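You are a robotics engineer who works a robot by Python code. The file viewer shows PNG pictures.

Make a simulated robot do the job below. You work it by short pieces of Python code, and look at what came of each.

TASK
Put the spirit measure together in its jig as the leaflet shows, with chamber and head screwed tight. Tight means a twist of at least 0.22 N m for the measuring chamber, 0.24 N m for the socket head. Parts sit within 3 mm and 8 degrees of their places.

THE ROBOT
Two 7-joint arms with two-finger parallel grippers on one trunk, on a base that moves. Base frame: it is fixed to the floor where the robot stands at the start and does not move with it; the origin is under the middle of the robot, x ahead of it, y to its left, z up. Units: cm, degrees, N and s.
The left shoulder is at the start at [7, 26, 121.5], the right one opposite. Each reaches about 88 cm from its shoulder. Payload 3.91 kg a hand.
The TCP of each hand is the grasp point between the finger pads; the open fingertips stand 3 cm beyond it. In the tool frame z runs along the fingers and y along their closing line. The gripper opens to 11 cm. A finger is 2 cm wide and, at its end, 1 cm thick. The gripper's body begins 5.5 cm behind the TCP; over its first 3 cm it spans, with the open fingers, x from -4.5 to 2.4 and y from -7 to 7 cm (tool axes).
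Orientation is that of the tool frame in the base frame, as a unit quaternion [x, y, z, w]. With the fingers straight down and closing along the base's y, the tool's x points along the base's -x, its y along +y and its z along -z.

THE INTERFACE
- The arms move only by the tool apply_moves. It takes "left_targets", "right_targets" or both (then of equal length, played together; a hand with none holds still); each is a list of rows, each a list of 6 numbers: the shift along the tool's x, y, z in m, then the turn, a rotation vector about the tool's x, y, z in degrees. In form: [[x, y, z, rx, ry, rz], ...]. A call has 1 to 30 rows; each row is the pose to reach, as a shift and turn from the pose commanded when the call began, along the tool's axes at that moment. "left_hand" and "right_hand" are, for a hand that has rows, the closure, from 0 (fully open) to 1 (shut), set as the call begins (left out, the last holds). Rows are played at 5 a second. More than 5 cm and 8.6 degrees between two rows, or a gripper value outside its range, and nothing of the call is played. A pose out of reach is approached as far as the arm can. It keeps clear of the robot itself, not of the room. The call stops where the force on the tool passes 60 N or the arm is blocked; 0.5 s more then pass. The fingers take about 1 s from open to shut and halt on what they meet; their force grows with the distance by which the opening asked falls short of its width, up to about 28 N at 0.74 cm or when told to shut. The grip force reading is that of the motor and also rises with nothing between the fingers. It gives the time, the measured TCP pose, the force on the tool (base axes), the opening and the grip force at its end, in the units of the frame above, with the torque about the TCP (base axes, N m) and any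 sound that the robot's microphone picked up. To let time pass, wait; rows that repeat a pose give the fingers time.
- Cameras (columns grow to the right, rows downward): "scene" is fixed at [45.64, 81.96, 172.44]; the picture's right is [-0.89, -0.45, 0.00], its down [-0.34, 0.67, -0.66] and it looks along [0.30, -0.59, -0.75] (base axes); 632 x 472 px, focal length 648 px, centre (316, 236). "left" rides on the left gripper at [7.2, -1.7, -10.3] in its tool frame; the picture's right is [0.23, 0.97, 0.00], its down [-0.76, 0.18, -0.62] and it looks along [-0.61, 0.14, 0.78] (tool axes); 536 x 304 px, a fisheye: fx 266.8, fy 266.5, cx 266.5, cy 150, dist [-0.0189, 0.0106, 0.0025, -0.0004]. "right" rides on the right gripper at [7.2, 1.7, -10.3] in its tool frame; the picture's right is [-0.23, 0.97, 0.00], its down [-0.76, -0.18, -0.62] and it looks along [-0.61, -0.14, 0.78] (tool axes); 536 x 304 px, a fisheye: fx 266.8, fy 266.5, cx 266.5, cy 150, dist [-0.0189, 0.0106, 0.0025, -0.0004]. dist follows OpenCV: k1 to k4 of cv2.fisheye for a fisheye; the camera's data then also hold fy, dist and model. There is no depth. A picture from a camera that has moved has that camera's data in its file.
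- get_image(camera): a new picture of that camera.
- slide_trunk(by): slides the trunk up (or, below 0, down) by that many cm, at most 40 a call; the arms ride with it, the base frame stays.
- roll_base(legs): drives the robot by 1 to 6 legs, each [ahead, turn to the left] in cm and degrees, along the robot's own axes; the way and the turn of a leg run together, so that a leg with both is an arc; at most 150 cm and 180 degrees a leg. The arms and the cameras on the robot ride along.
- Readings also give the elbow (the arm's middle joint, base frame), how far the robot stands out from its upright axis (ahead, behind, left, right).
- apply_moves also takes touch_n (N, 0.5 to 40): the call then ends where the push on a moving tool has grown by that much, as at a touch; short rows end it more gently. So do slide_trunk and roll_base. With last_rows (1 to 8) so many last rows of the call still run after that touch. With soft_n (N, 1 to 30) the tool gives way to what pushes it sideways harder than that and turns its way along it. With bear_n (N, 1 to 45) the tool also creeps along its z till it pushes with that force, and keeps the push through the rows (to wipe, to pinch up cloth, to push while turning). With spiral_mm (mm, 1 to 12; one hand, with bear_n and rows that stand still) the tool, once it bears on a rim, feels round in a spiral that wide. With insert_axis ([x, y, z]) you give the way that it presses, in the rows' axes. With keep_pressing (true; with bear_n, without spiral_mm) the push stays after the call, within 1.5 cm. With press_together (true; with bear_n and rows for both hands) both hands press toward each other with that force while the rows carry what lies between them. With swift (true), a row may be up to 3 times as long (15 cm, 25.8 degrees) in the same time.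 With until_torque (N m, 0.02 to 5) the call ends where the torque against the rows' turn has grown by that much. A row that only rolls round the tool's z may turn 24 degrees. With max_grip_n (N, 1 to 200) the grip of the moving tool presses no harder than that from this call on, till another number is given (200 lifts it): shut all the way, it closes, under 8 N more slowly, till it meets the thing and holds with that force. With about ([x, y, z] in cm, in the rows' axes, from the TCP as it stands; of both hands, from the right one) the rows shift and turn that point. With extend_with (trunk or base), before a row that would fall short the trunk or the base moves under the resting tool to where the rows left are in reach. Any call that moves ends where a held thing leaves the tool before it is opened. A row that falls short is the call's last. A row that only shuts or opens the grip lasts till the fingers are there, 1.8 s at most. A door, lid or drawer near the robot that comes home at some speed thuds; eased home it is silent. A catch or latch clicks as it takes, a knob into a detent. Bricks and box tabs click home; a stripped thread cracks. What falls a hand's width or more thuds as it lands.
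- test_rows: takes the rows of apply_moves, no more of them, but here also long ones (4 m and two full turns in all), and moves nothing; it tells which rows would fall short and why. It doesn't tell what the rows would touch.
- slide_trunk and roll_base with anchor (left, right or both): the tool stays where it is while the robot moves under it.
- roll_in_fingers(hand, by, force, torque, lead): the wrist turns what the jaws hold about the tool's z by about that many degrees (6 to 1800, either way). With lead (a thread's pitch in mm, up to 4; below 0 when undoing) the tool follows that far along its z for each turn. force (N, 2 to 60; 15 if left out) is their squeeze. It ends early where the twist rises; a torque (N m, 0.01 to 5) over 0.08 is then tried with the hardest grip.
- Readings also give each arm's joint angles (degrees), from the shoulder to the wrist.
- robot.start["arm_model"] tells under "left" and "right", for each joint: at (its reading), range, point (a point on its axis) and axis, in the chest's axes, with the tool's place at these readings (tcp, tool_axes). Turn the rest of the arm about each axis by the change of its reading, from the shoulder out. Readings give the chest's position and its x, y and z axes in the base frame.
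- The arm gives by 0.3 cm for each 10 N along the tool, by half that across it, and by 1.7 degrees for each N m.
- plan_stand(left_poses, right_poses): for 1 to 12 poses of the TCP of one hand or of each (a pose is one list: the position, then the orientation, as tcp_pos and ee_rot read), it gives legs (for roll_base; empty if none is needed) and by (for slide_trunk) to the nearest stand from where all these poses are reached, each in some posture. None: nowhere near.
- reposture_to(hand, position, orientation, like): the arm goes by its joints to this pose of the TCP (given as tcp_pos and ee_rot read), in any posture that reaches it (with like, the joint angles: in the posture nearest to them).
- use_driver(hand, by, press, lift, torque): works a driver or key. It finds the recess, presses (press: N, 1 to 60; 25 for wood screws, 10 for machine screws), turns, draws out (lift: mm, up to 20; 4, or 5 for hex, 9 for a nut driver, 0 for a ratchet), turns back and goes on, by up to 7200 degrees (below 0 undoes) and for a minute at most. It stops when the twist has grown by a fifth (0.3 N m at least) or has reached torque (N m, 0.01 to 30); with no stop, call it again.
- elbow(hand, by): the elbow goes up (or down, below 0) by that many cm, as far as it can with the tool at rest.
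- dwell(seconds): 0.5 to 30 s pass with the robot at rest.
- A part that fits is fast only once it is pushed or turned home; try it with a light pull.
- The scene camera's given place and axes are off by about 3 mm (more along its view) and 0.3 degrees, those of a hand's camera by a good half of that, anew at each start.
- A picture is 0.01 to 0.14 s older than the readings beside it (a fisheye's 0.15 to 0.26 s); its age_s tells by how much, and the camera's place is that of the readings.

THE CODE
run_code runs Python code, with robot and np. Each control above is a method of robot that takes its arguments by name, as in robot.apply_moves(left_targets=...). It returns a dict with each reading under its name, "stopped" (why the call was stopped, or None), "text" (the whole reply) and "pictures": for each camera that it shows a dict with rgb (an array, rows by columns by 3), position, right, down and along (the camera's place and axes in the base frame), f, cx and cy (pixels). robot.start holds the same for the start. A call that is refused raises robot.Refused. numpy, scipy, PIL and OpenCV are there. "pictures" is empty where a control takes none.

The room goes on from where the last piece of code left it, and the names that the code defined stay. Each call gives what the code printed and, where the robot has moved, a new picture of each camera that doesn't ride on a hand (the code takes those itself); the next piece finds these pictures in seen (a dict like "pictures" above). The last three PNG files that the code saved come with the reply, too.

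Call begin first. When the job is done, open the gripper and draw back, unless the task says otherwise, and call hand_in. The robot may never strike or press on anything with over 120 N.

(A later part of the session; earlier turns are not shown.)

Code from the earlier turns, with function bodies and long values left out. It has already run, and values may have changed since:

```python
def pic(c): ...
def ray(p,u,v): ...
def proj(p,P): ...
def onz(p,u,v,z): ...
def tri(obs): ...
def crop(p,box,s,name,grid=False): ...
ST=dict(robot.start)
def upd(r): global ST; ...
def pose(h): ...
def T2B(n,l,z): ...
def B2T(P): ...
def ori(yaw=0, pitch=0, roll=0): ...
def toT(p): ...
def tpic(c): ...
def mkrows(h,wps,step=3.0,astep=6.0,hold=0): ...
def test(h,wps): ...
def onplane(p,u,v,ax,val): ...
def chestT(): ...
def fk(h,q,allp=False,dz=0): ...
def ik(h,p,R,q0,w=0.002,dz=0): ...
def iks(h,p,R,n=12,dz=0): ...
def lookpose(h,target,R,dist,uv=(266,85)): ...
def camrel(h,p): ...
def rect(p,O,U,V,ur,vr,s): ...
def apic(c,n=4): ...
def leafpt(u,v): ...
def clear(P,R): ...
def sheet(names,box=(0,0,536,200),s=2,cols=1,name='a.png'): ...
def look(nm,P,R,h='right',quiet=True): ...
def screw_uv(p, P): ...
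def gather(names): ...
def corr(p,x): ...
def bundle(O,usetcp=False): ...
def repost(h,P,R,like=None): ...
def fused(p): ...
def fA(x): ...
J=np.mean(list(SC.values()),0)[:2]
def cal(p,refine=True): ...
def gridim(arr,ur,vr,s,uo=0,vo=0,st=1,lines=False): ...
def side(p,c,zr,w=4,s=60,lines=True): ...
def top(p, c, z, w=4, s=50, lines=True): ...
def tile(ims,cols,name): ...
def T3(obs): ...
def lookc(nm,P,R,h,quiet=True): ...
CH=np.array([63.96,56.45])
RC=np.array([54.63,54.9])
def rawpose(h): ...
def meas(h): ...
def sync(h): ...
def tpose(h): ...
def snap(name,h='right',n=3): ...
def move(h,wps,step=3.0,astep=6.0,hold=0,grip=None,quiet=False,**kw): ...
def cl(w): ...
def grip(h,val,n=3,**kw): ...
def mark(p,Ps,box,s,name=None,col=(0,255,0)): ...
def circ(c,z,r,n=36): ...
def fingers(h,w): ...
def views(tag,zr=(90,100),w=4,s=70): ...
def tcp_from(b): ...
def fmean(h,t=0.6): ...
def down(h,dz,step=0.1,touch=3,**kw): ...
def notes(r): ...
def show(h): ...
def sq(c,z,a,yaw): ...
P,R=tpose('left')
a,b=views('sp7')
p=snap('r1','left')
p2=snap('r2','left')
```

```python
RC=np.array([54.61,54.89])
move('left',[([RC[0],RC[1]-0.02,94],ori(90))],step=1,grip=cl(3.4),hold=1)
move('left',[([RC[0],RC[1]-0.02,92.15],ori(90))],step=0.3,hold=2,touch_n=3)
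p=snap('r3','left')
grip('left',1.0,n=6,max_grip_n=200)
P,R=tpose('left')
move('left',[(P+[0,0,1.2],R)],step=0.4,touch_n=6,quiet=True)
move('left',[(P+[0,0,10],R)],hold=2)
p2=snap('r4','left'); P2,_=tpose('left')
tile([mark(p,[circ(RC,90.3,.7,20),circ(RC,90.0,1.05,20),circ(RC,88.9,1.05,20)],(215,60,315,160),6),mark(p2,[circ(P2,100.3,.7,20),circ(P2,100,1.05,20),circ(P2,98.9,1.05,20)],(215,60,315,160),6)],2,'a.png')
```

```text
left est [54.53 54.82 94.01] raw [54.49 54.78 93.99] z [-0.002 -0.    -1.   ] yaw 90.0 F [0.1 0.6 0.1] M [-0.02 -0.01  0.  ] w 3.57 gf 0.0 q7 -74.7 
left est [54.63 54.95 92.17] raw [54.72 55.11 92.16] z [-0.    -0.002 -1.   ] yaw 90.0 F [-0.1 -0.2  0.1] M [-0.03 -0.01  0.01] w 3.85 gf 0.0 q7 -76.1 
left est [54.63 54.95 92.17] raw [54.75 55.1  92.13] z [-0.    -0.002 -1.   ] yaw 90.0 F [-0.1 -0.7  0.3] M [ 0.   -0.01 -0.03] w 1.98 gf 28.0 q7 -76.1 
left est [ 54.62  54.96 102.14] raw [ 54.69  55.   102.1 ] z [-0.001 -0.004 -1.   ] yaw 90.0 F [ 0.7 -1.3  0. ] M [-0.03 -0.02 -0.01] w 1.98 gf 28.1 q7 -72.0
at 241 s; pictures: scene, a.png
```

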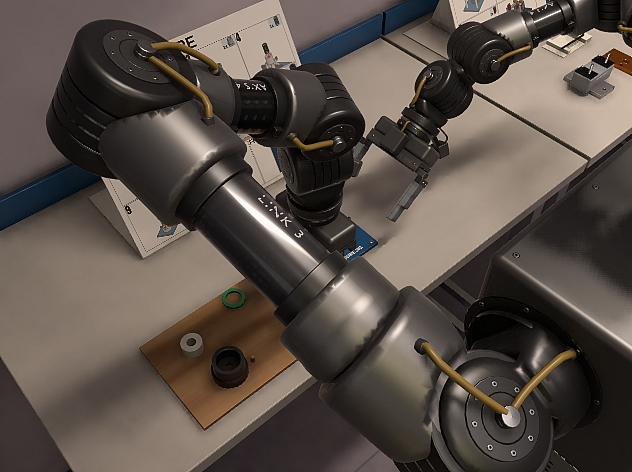

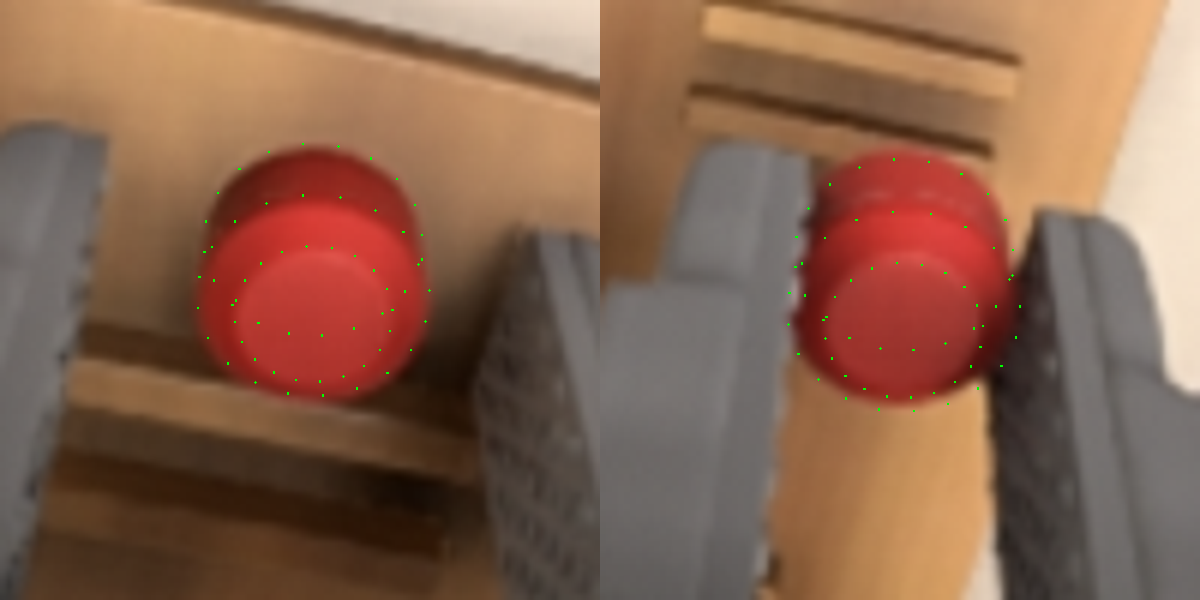

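```python
move('left',[([57,52,104],ori(180)),([J[0]+.05,J[1],104],ori(180))],quiet=True,astep=8)
move('left',[([J[0]+.05,J[1],100.65],ori(180))],step=1.0,hold=2,touch_n=3)
a,b=views('r5'); print(tcp_from(b)[0].round(2))
P,_=tpose('left')
tile([side(a,J,(93,101),2.5,100),mark(b,[circ(J,95.55,1.3,24),circ(J,P[2]-2.17,1.05,20),circ(J,P[2]-1.87,.7,20)],(215,50,325,170),6)],2,'a.png')
```

```text
left est [ 64.    42.87 100.68] raw [ 64.03  42.75 100.69] z [-0.    -0.001 -1.   ] yaw -179.9 F [-0.3  0.5  0. ] M [-0.02  0.   -0.01] w 1.98 gf 27.7 q7 3.8 
screws 2 1
[ 63.98  42.8  100.73]
at 247 s; pictures: scene, a.png
```

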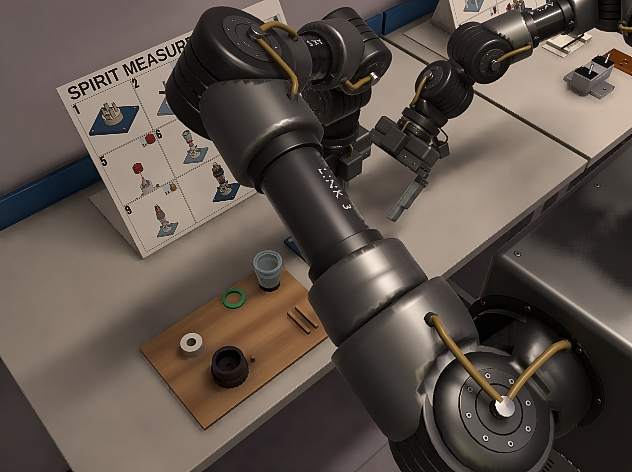

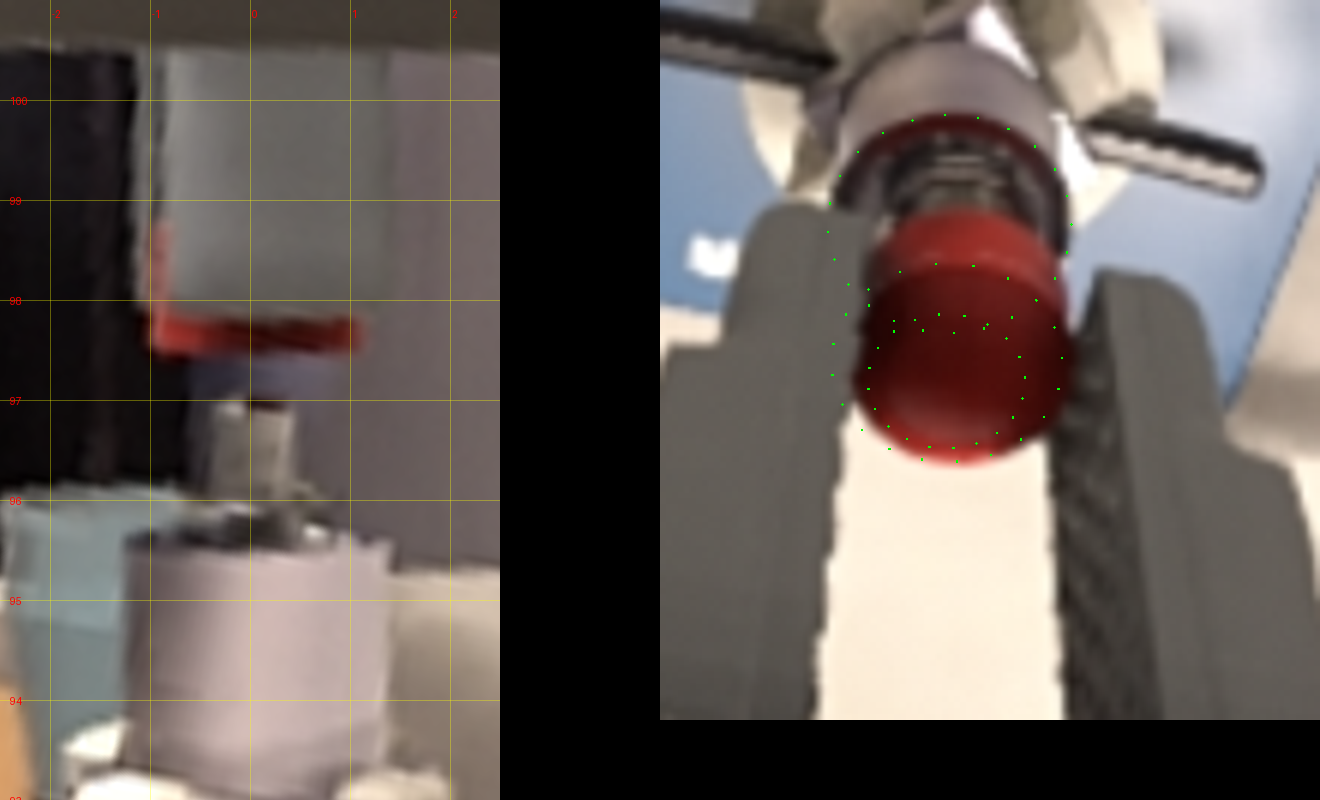

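```python
P,R=tpose('left')
move('left',[(P+[-0.03,0.11,-0.2],R)],hold=2,quiet=True)
a,b=views('r6'); print(tcp_from(b)[0].round(2))
P,_=tpose('left')
im0=mark(b,[circ(J,95.55,1.3,24),circ(J,P[2]-2.17,1.05,20),circ(J,P[2]-1.87,.7,20)],(215,50,325,170),6)
down('left',1.7,0.08,3)
print(fmean('left'))
a,b=views('r7'); print(tcp_from(b)[0].round(2))
tile([im0,side(a,J,(93,101),2.5,90)],2,'a.png')
```

```text
screws 1 1
[ 64.04  42.96 100.52]
   >> heard: snap
   >> stopped in row 18 (left hand): the force on the tool changed by as much as was asked
left est [63.93 42.9  99.38] raw [63.95 42.98 99.46] z [-0.001 -0.004 -1.   ] yaw -179.9 F [-0.6  0.1  0.5] M [-0.03  0.02  0.01] w 1.98 gf 27.4 q7 3.7 STOP
[-0.48353019 -0.40767457  0.1       ]
screws 1 1
[63.89 42.94 99.45]
at 252 s; pictures: scene, a.png
```

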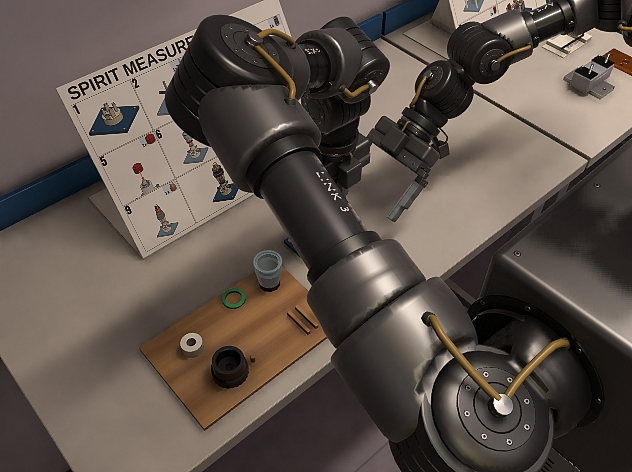

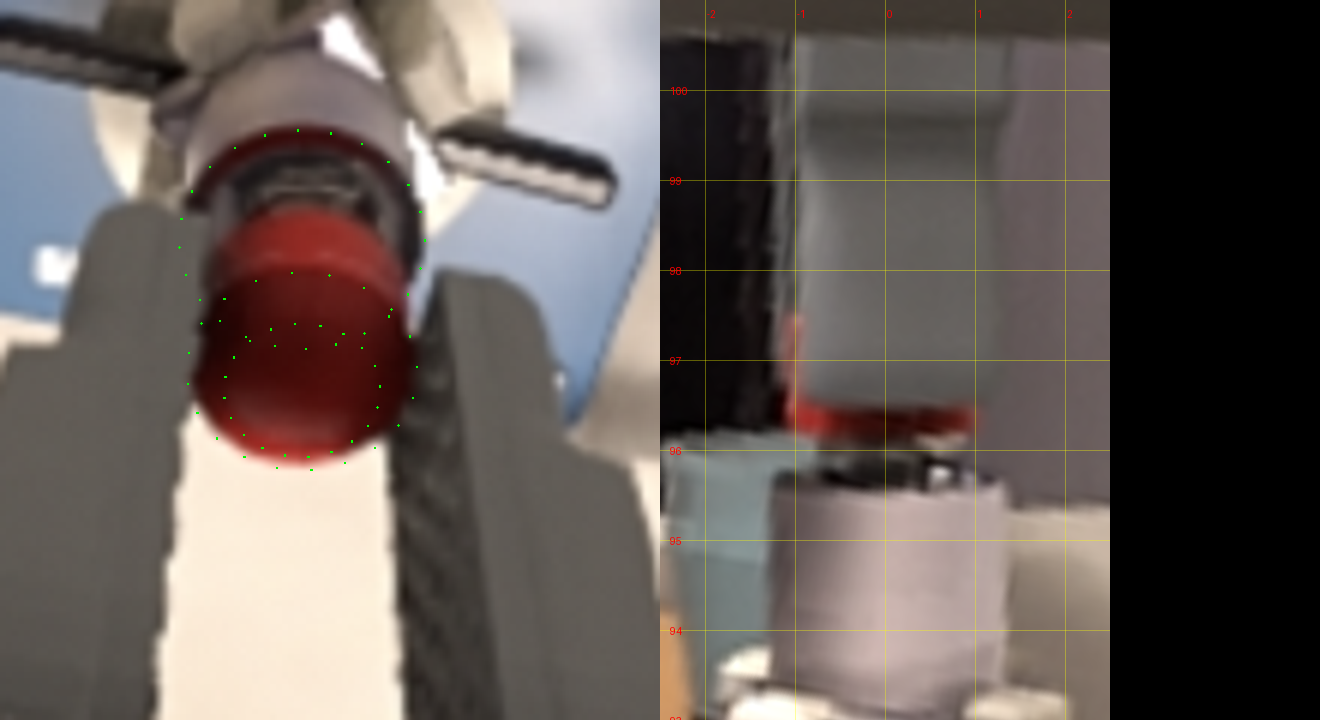

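```python
P0,R=tpose('left')
down('left',0.6,0.06,12); print(fmean('left'))
a0=snap('r8R','right')
P,R=tpose('left')
move('left',[([P[0],P[1],P0[2]+0.35],R)],step=0.08,hold=2); print(fmean('left'))
a1=snap('r9R','right')
tile([side(a0,J,(90,99),3,80),side(a1,J,(90,99),3,80)],2,'a.png')
```

```text
>> stopped in row 9 (left hand): the force on the tool changed by as much as was asked
left est [64.   42.91 99.46] raw [64.04 42.93 99.45] z [-0.003 -0.002 -1.   ] yaw -179.9 F [0.2 0.2 0. ] M [-0.    0.01 -0.01] w 1.98 gf 28.2 q7 3.6 STOP
[-0.2768335   0.96610725 -0.5       ]
left est [63.98 42.91 99.7 ] raw [63.91 42.85 99.67] z [-0.003 -0.002 -1.   ] yaw -179.8 F [-0.4  0.1 -1.8] M [-0.01 -0.02 -0.02] w 1.98 gf 28.2 q7 3.7 
[-0.33372522  0.29770368 -1.4       ]
at 257 s; pictures: scene, a.png
```

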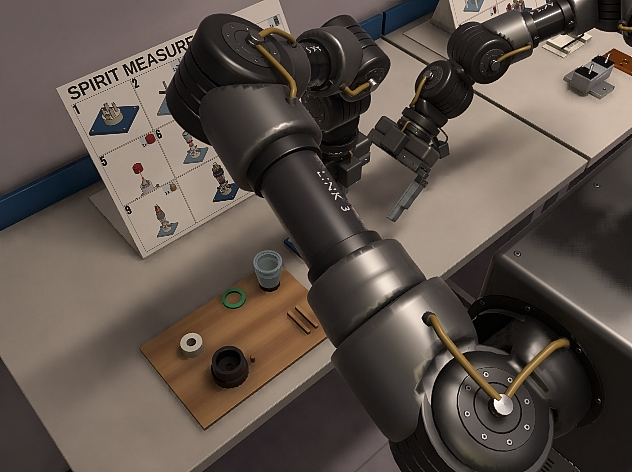

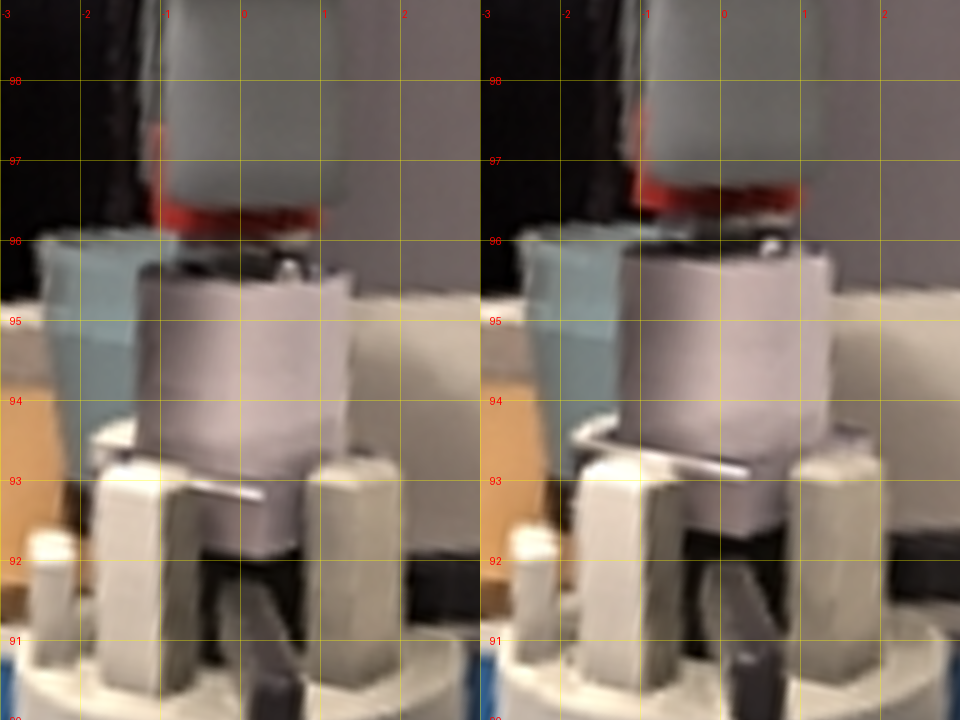

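```python
down('left',0.6,0.06,3)
grip('left',cl(4.5),n=4)
P,R=tpose('left'); move('left',[(P+[0,0,4],R)],step=1.2,hold=2)
a,b=views('r10')
tile([side(a,J,(90,99),3,80),mark(b,[circ(J,97.3,1.05,24),circ(J,90.87,2.8)],(200,20,330,150),5)],2,'a.png')
move('left',[([CH[0],CH[1],104],ori(180))],quiet=True,grip=cl(6.5))
move('left',[([CH[0],CH[1],99.5],ori(180))],hold=2,step=1.5)
p=snap('c1','left')
move('left',[([CH[0],CH[1],99.5],ori(270))],hold=2,astep=8)
p2=snap('c2','left')
tile([mark(q,[circ(CH,94.4,2.15,36),circ(CH,88.9,1.65,20)],(205,30,325,150),6) for q in (p,p2)],2,'b.png')
```

```text
>> stopped in row 6 (left hand): the force on the tool changed by as much as was asked
left est [63.87 42.95 99.41] raw [63.9  42.97 99.47] z [-0.003 -0.001 -1.   ] yaw -179.9 F [0.1 0.6 0.8] M [-0.   -0.04 -0.01] w 1.98 gf 27.8 q7 3.7 STOP
left est [63.87 42.95 99.41] raw [63.92 42.96 99.45] z [-0.003 -0.001 -1.   ] yaw -179.9 F [-0.6 -0.  -0.4] M [-0.01 -0.04  0.05] w 4.49 gf 0.0 q7 3.6 
left est [ 63.86  42.97 103.39] raw [ 63.93  43.05 103.37] z [-0.003 -0.002 -1.   ] yaw -179.8 F [0.1 0.9 1. ] M [-0.02 -0.02  0.  ] w 4.49 gf 0.1 q7 3.7 
screws 2 1
left est [63.97 56.48 99.52] raw [64.06 56.55 99.44] z [ 0.001  0.002 -1.   ] yaw 179.9 F [-0.6 -0.1 -0.1] M [ 0.02 -0.05  0.04] w 6.49 gf 0.1 q7 -2.6 
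left est [64.01 56.46 99.48] raw [64.04 56.46 99.47] z [-0.001 -0.    -1.   ] yaw -89.9 F [0.5 0.7 0.3] M [ 0.01 -0.03  0.01] w 6.49 gf 0.0 q7 86.4
at 267 s; pictures: scene, a.png, b.png
```

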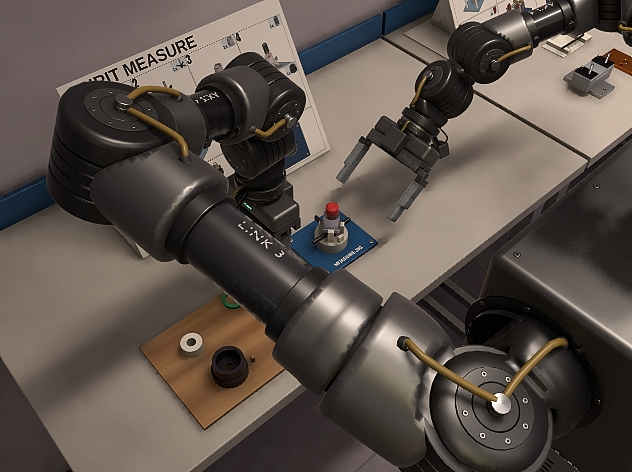

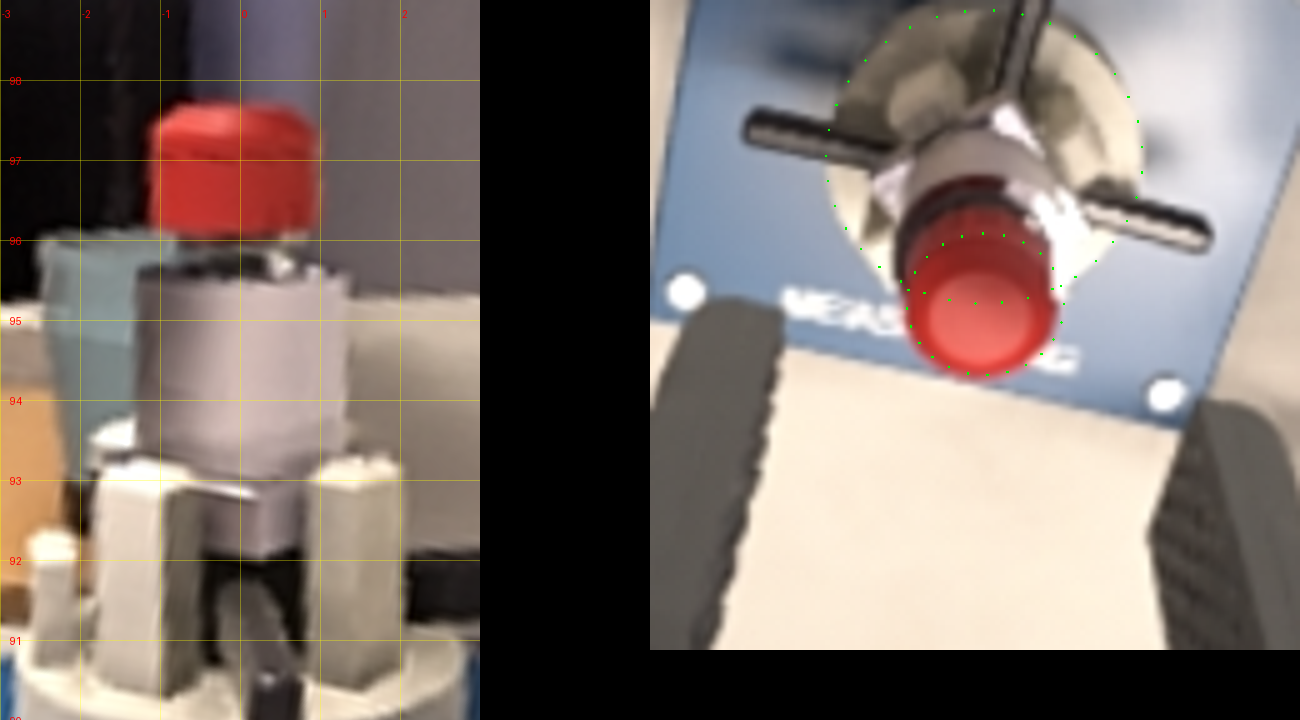

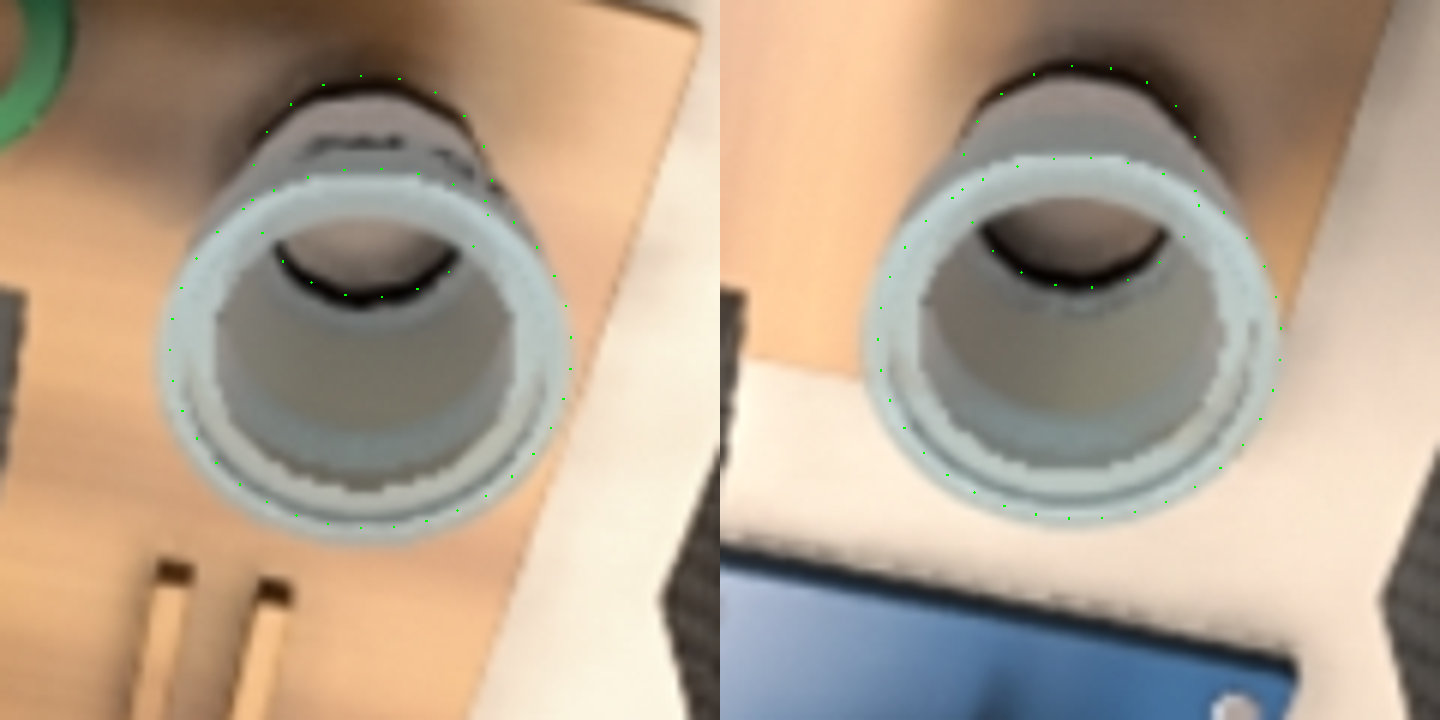

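```python
CH=np.array([63.92,56.48])
move('left',[([CH[0],CH[1],95.3],ori(270))],step=0.8,hold=2,touch_n=3,grip=cl(6.2))
grip('left',1.0,n=6,max_grip_n=8)
grip('left',cl(6.2),n=4)
P,R=tpose('left')
move('left',[(P,ori(180))],astep=8,hold=1)
p=snap('c3','left')
grip('left',1.0,n=6,max_grip_n=15)
P,R=tpose('left')
move('left',[(P+[0,0,1],R)],step=0.5,touch_n=6,quiet=True)
move('left',[(P+[0,0,11],R)],hold=2)
p2=snap('c4','left'); P2,_=tpose('left')
tile([mark(p,[circ(P,94.4,2.22,36)],(195,50,335,180),5),mark(p2,[circ(P2,94.4+11,2.22,36)],(195,50,335,180),5)],2,'a.png')
```

```text
left est [63.87 56.54 95.31] raw [63.86 56.63 95.36] z [-0.001 -0.    -1.   ] yaw -89.9 F [ 0.7  0.6 -0.7] M [ 0.01 -0.03  0.02] w 6.2 gf 0.1 q7 85.2 
left est [63.87 56.54 95.31] raw [63.83 56.57 95.4 ] z [-0.001 -0.    -1.   ] yaw -89.9 F [-0.1 -0.2 -0.1] M [-0.01 -0.01  0.  ] w 4.43 gf 6.6 q7 85.2 
left est [63.87 56.54 95.31] raw [63.85 56.56 95.38] z [-0.001 -0.    -1.   ] yaw -89.9 F [0.1 0.7 0.5] M [-0.02  0.01  0.  ] w 6.24 gf 0.1 q7 85.1 
left est [63.91 56.53 95.35] raw [63.99 56.51 95.41] z [ 0.  0. -1.] yaw 179.9 F [0.1 0.2 0.2] M [ 0.02 -0.    0.03] w 6.24 gf 0.1 q7 -2.3 
left est [63.91 56.53 95.35] raw [63.95 56.51 95.31] z [ 0.  0. -1.] yaw 179.9 F [-0.9 -0.  -0.1] M [-0.01 -0.04 -0.03] w 4.42 gf 13.0 q7 -2.2 
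left est [ 63.9   56.54 106.36] raw [ 63.96  56.59 106.45] z [ 0.  0. -1.] yaw 179.8 F [-0.1  0.4  0.8] M [ 0.01  0.02 -0.02] w 4.42 gf 13.2 q7 -1.1
at 281 s; pictures: scene, a.png
```

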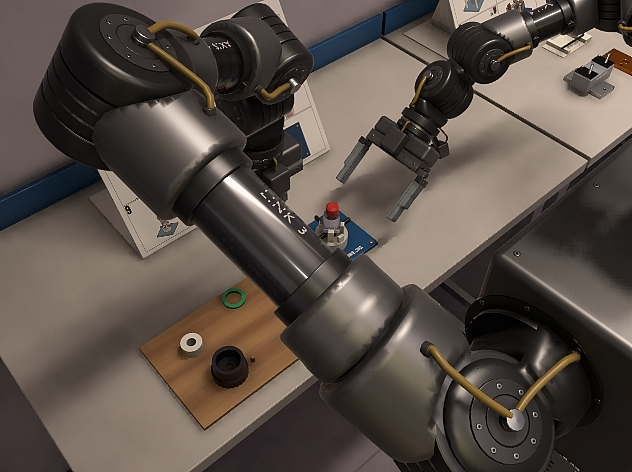

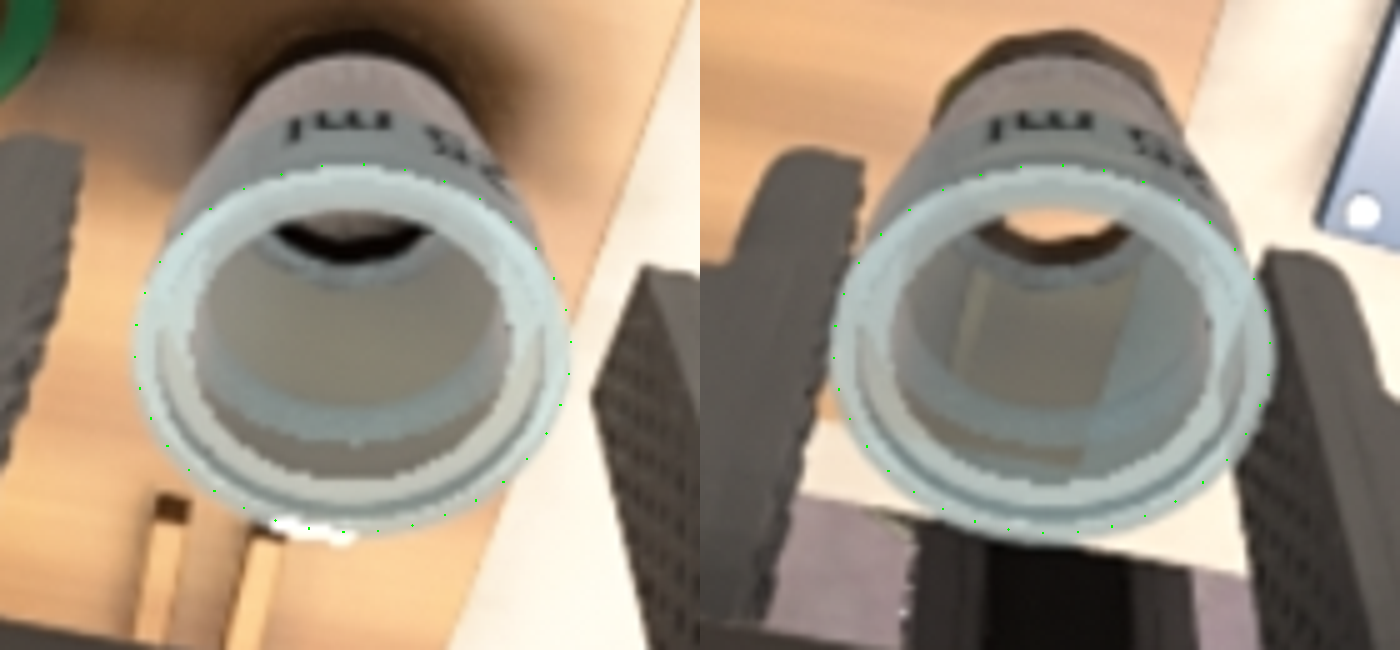

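```python
P,R=tpose('right'); move('right',[(P+[0,-3.3,2.5],R)],step=1.5,hold=1)
move('left',[([J[0]+.03,J[1],106.5],ori(180))],quiet=True)
move('left',[([J[0]+.03,J[1],104.7],ori(180))],step=1.0,hold=2,touch_n=3)
a,b=views('c5'); print(tcp_from(b)[0].round(2))
P,_=tpose('left')
move('left',[(P,ori(270))],astep=8,hold=2)
a2,b2=views('c6'); print(tcp_from(b2)[0].round(2))
tile([side(a,J,(93,103),3,75),side(a2,J,(93,103),3,75)],2,'a.png')
tile([mark(q,[circ(J,P[2]-.95,2.22,36),circ(J,97.3,1.05,20),circ(J,90.87,2.8)],(195,20,335,180),5) for q in (b,b2)],2,'b.png')
```

```text
right est [62.99 30.88 99.54] raw [62.97 30.85 99.58] z [ 0.002  0.769 -0.639] yaw 89.8 F [ 0.5 -0.   0.1] M [ 0.02 -0.01  0.02] w 11.01 gf 0.0 q7 67.7 
left est [ 63.98  42.95 104.67] raw [ 64.05  42.98 104.69] z [-0.001  0.001 -1.   ] yaw -179.9 F [-0.2 -0.5 -0.2] M [-0.    0.03  0.02] w 4.42 gf 13.5 q7 5.4 
screws 2 1
[ 63.97  42.92 104.63]
left est [ 64.07  42.96 104.64] raw [ 64.2   42.97 104.62] z [-0.002 -0.001 -1.   ] yaw -90.1 F [-0.6 -0.4  0.1] M [ 0.01 -0.02  0.  ] w 4.42 gf 13.3 q7 92.0 
screws 3 1
[ 64.12  42.98 104.61]
at 288 s; pictures: scene, a.png, b.png
```

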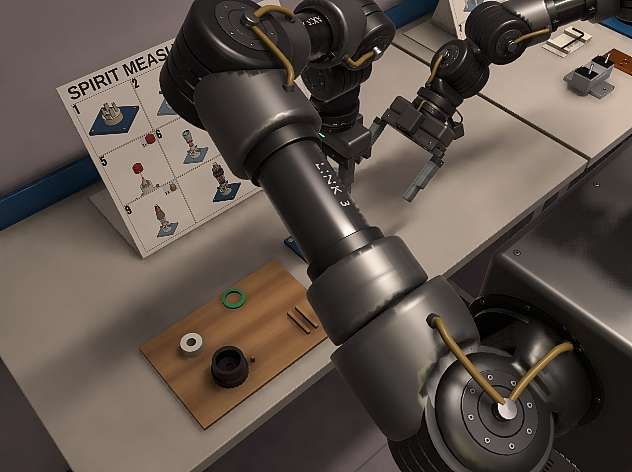

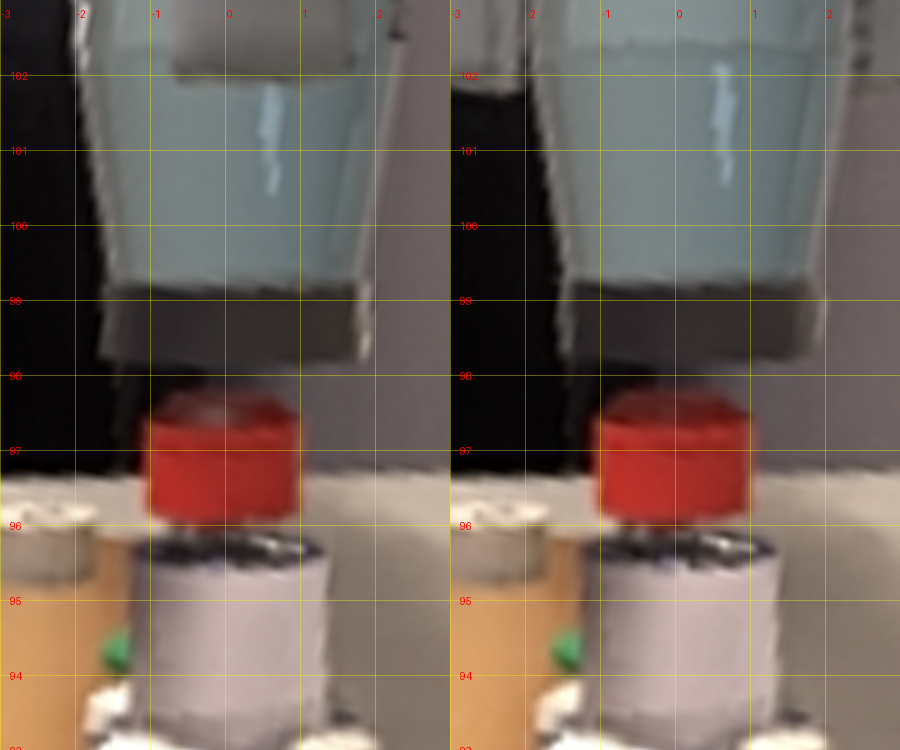

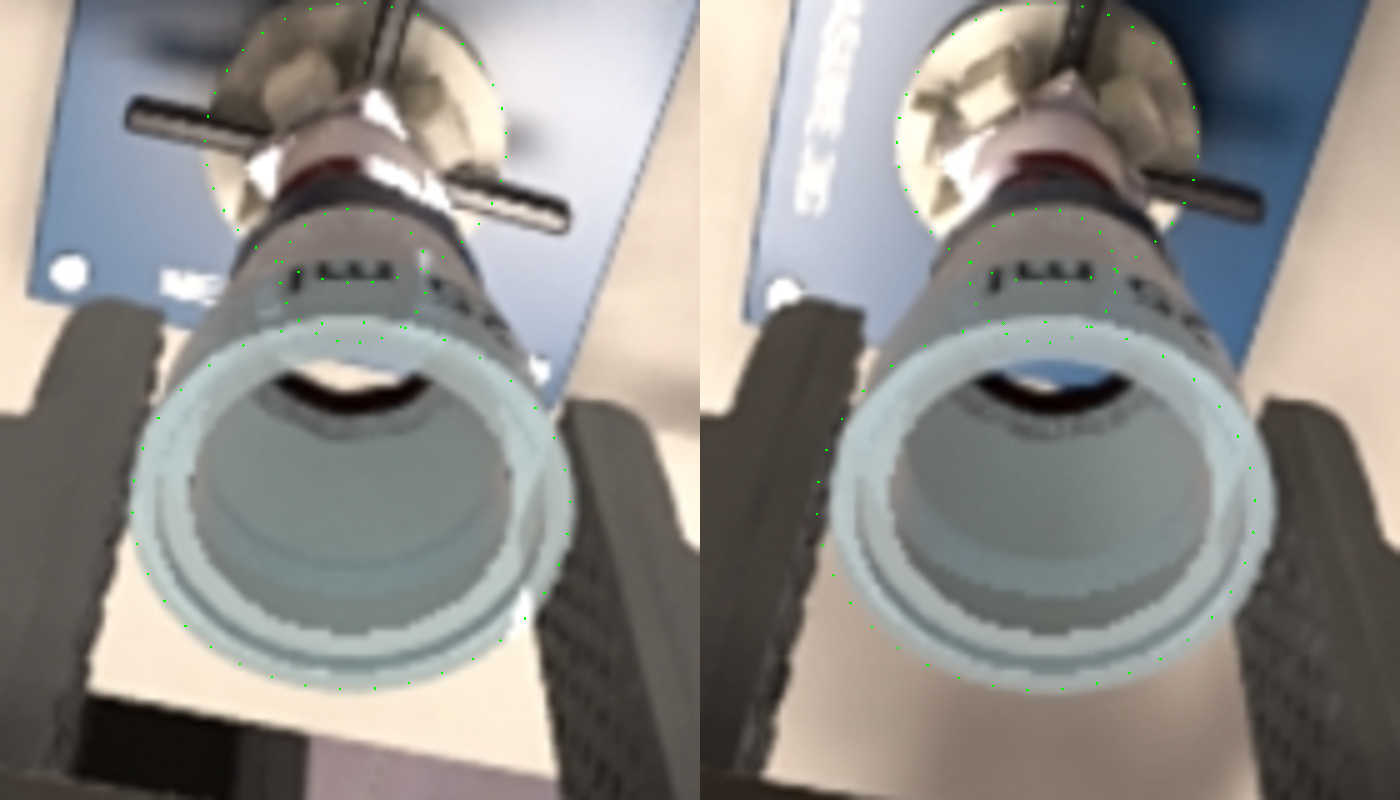

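```python
P,R=tpose('left')
move('left',[(P+[-0.17,-0.04,0],ori(330))],astep=8,hold=2)
a,b=views('c7'); print(tcp_from(b)[0].round(2))
down('left',2.3,0.15,2.5,hold=1)
a2,b2=views('c8'); print(tcp_from(b2)[0].round(2))
P,_=tpose('left')
tile([side(a,J,(93,103),3,75),side(a2,J,(93,103),3,75),mark(b2,[circ(J,P[2]-.95,2.22,36),circ(J,90.87,2.8)],(195,30,335,180),5)],3,'a.png')
```

```text
left est [ 63.86  42.9  104.63] raw [ 63.88  42.9  104.57] z [-0.    -0.001 -1.   ] yaw -30.0 F [-1.  -0.4 -0.7] M [0.01 0.03 0.  ] w 4.42 gf 13.1 q7 151.9 
screws 2 2
[ 63.85  42.91 104.61]
left est [ 63.89  42.91 102.3 ] raw [ 64.03  42.94 102.3 ] z [-0.    -0.002 -1.   ] yaw -30.0 F [0.3 0.2 0.2] M [0.01 0.01 0.  ] w 4.42 gf 12.7 q7 151.9 
screws 2 2
[ 63.89  42.87 102.27]
at 294 s; pictures: scene
```

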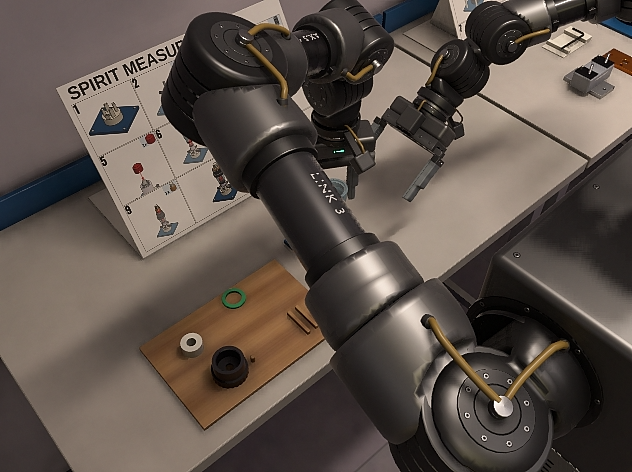

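```python
tile([side(a,J,(93,103),3,75),side(a2,J,(93,103),3,75)],2,'a.png')
mark(b2,[circ(J,P[2]-.95,2.22,36),circ(J,90.87,2.8)],(195,30,335,180),5,'b.png')
```

```text
at 294 s; pictures: a.png, b.png
```

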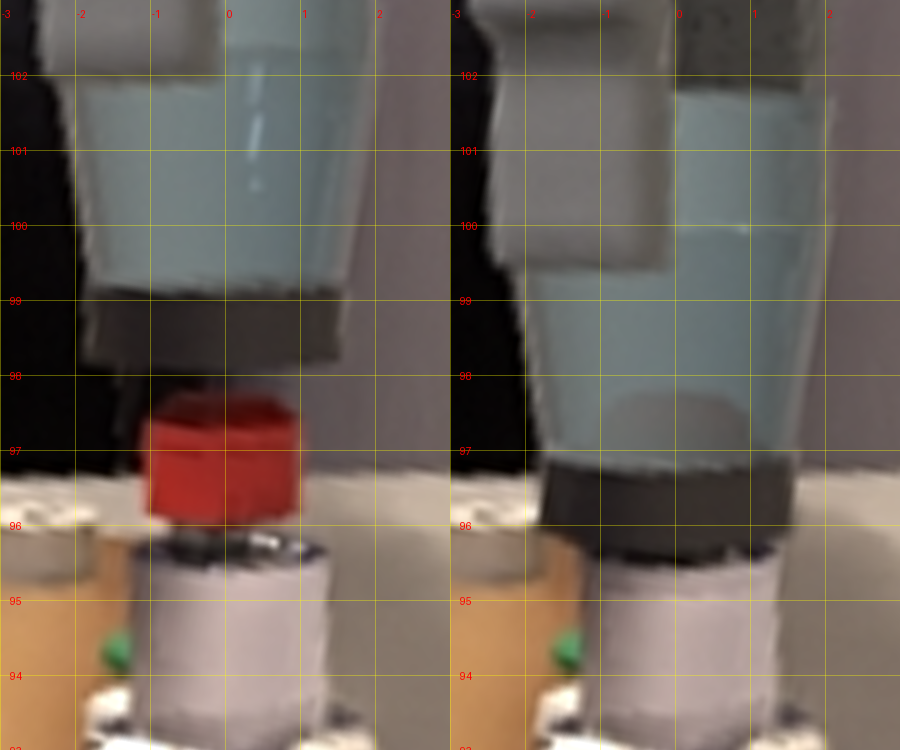

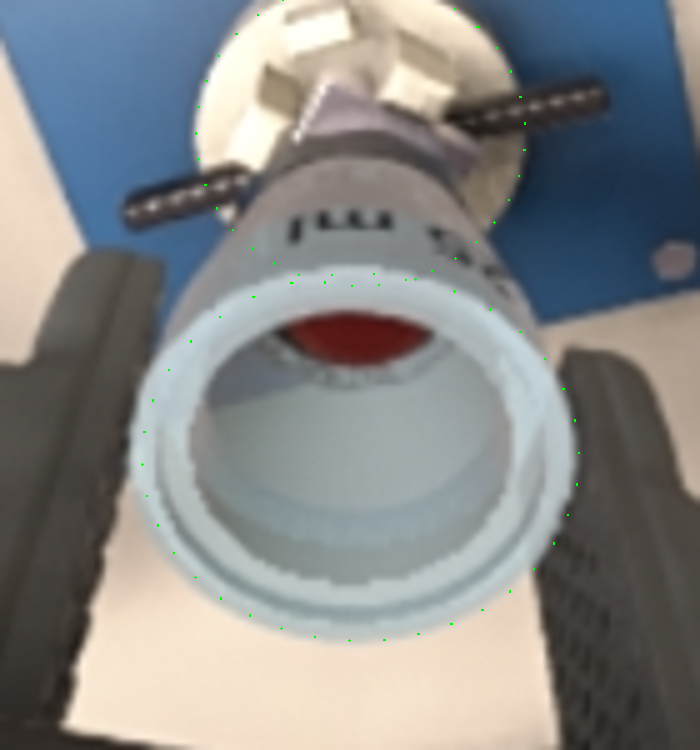

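```python
P,R=tpose('left')
move('left',[(P+[0.16,0.02,0.0],R)],hold=2)
a,b=views('c9'); print(tcp_from(b)[0].round(2))
down('left',1.4,0.07,3); print(fmean('left'))
a2,b2=views('c10'); print(tcp_from(b2)[0].round(2))
tile([side(a,J,(92,102),3,75),side(a2,J,(92,102),3,75)],2,'a.png')
```

```text
left est [ 64.04  42.94 102.28] raw [ 64.06  42.93 102.17] z [-0.    -0.002 -1.   ] yaw -30.0 F [ 0.   0.  -0.2] M [-0.01 -0.01  0.01] w 4.42 gf 13.5 q7 151.6 
screws 2 2
[ 64.03  42.87 102.22]
   >> stopped in row 12 (left hand): the force on the tool changed by as much as was asked
left est [ 64.06  42.93 101.72] raw [ 64.1   42.92 101.65] z [-0.    -0.001 -1.   ] yaw -30.0 F [ 0.3 -0.5 -0.2] M [ 0.01 -0.01 -0.01] w 4.42 gf 13.5 q7 151.6 STOP
[0.07490249 0.35268912 0.9       ]
screws 1 2
[ 64.02  42.87 101.7 ]
at 298 s; pictures: scene, a.png
```

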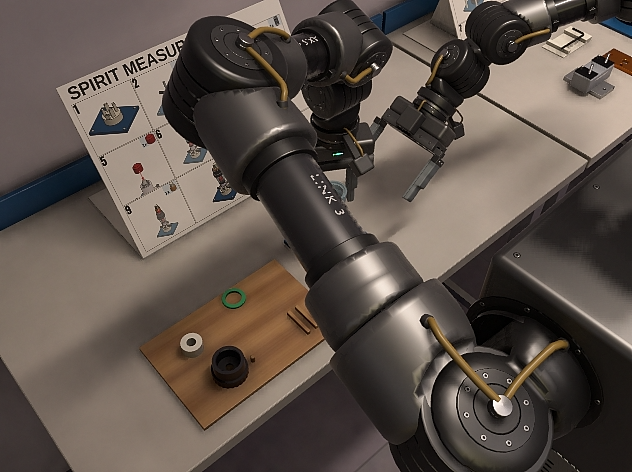

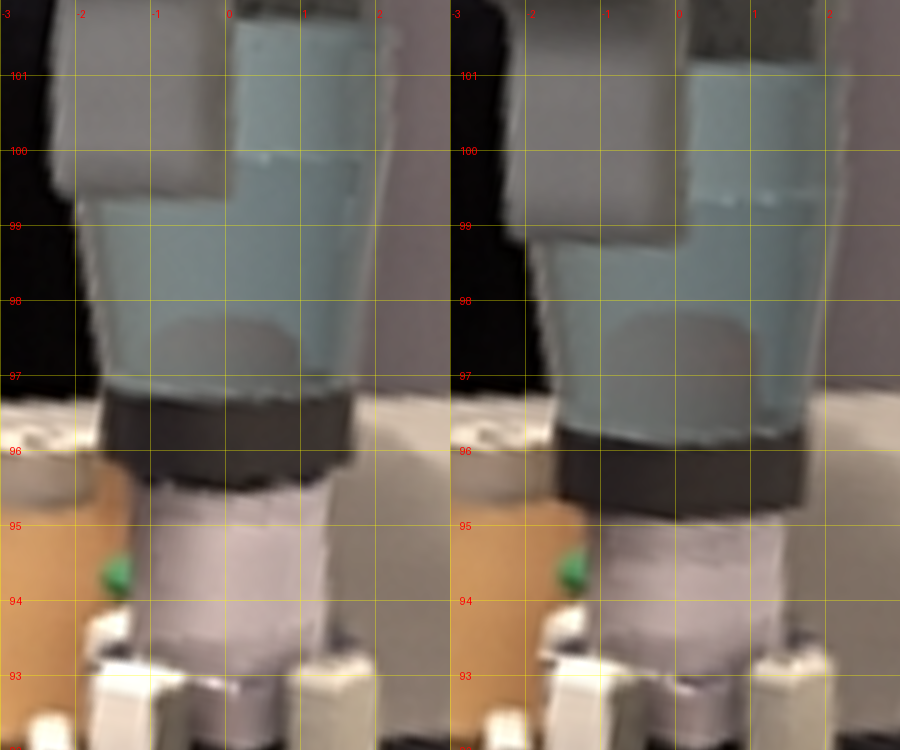

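```python
def turn(h,deg,per=8,bear=5,tq=0.15,hold=0,dz=0,**kw):
    n=int(np.ceil(abs(deg)/per)); rows=[[0,0,dz/100*(i+1)/n,0,0,deg*(i+1)/n] for i in range(n)]; rows+=[rows[-1]]*hold
    a={h+'_targets':rows}
    if bear: a['bear_n']=bear
    if tq: a['until_torque']=tq
    y0=ST[h+'_joint angles'][6]
    r=upd(robot.apply_moves(**a,**kw)); notes(r); sync(h); show(h); return r
r=turn('left',120,8,5,0.15)
a,b=views('c11'); print(tcp_from(b)[0].round(2))
tile([side(a,J,(92,102),3,75)],1,'a.png')
```

```text
left est [ 63.99  42.94 101.68] raw [ 64.06  42.93 101.61] z [-0.003  0.004 -1.   ] yaw -150.1 F [-1.2  1.1  3.9] M [0.07 0.08 0.06] w 4.42 gf 13.4 q7 38.1 
screws 2 3
[ 64.    42.91 101.69]
at 302 s; pictures: scene, a.png
```

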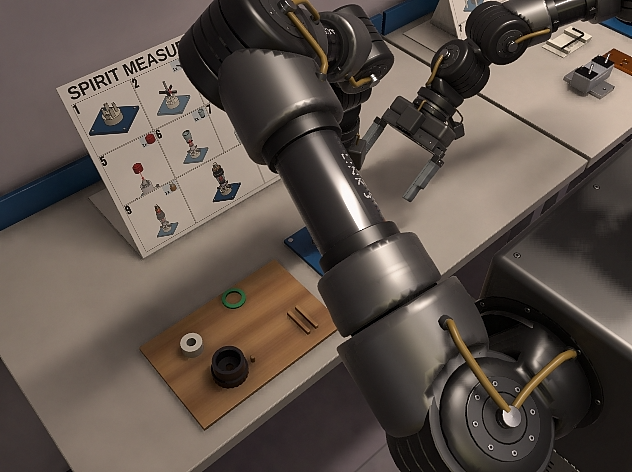

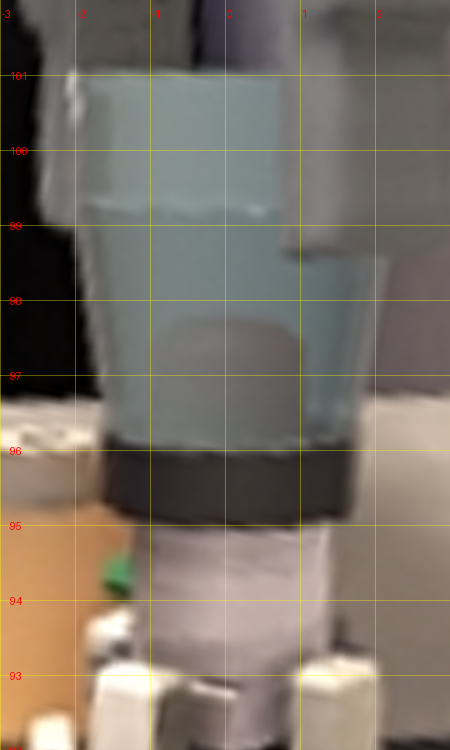

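```python
r=turn('left',90,6,5,0.15)
a,b=views('c12'); im=[side(a,J,(92,102),3,75)]
if not r['stopped']:
    r=turn('left',95,6,5,0.15)
    a,b=views('c13'); im.append(side(a,J,(92,102),3,75))
tile(im,2,'a.png')
```

```text
left est [ 64.    42.88 101.53] raw [ 64.11  42.94 101.52] z [ 0.001  0.    -1.   ] yaw 120.2 F [-0.9 -0.1  6.1] M [ 0.04 -0.03  0.05] w 4.42 gf 13.0 q7 -44.8 
screws 2 2
left est [ 64.03  42.93 101.47] raw [ 64.15  42.97 101.47] z [-0.004  0.001 -1.   ] yaw 24.8 F [-0.4  0.   2.8] M [-0.02  0.02  0.02] w 4.42 gf 13.2 q7 -131.7 
screws 2 2
at 309 s; pictures: scene, a.png
```

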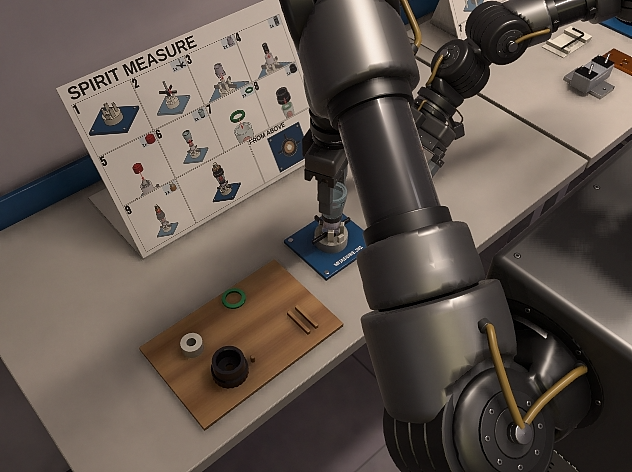

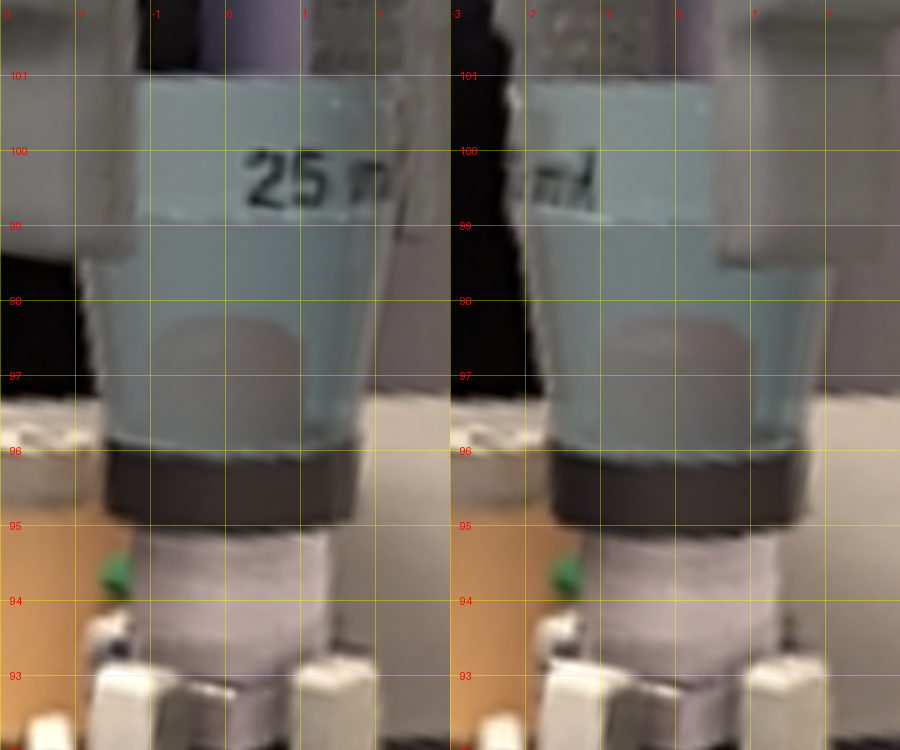

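```python
def rewind(h,yaw_to,w,z=None,axis=None):
    grip(h,cl(w),n=4)
    P,R=tpose(h); y=R.apply([0,1,0]); yaw=np.degrees(np.arctan2(-y[0],y[1]))%360
    if ST[h+'_joint angles'][6]>100 and yaw<90: yaw+=360
    if axis is not None: P[:2]=axis
    if z is not None: P[2]=z
    mid=(yaw+yaw_to)/2
    move(h,[(P,ori(mid))],astep=8,quiet=True); move(h,[(P,ori(yaw_to))],astep=8,hold=2)
AX=J+[0.03,0.0]
rewind('left',330,6.2,axis=AX)
print(ST['left_joint angles'])
grip('left',1.0,n=6,max_grip_n=15)
print(fmean('left'))
r=turn('left',150,6,5,0.15)
a,b=views('c14'); im=[side(a,J,(92,102),3,75)]
if not r['stopped']:
    r=turn('left',150,6,5,0.15)
    a,b=views('c15'); im.append(side(a,J,(92,102),3,75))
tile(im,2,'a.png')
```

```text
left est [ 64.03  42.93 101.47] raw [ 64.    42.91 101.45] z [-0.004  0.001 -1.   ] yaw 24.8 F [ 0.1 -0.2  0.1] M [ 0.    0.02 -0.02] w 6.21 gf 0.1 q7 -132.5 
left est [ 63.97  42.97 101.46] raw [ 64.04  42.96 101.47] z [ 0.001  0.002 -1.   ] yaw -30.1 F [-0.2 -0.1 -0.4] M [ 0.02 -0.01 -0.01] w 6.21 gf 0.0 q7 150.4 
[105.0, -2.9, -107.0, 88.1, -72.9, 15.4, 150.4]
left est [ 63.97  42.97 101.46] raw [ 64.08  42.93 101.43] z [ 0.001  0.002 -1.   ] yaw -30.1 F [-0.2  0.5  0.9] M [0.06 0.   0.  ] w 4.37 gf 13.4 q7 150.3 
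[-0.11187716 -0.25977587  1.5       ]
left est [ 64.02  42.95 101.24] raw [ 64.04  43.04 101.28] z [-0.001  0.002 -1.   ] yaw -179.9 F [-0.6 -0.1  4.3] M [-0.03 -0.01  0.05] w 4.37 gf 13.6 q7 8.5 
screws 2 0
left est [ 63.99  43.02 101.18] raw [ 64.02  43.02 101.17] z [ 0.002  0.003 -1.   ] yaw 30.1 F [ 0.1 -0.1  6.5] M [0.03 0.04 0.03] w 4.37 gf 13.1 q7 -128.9 
screws 2 2
at 334 s; pictures: scene, a.png
```

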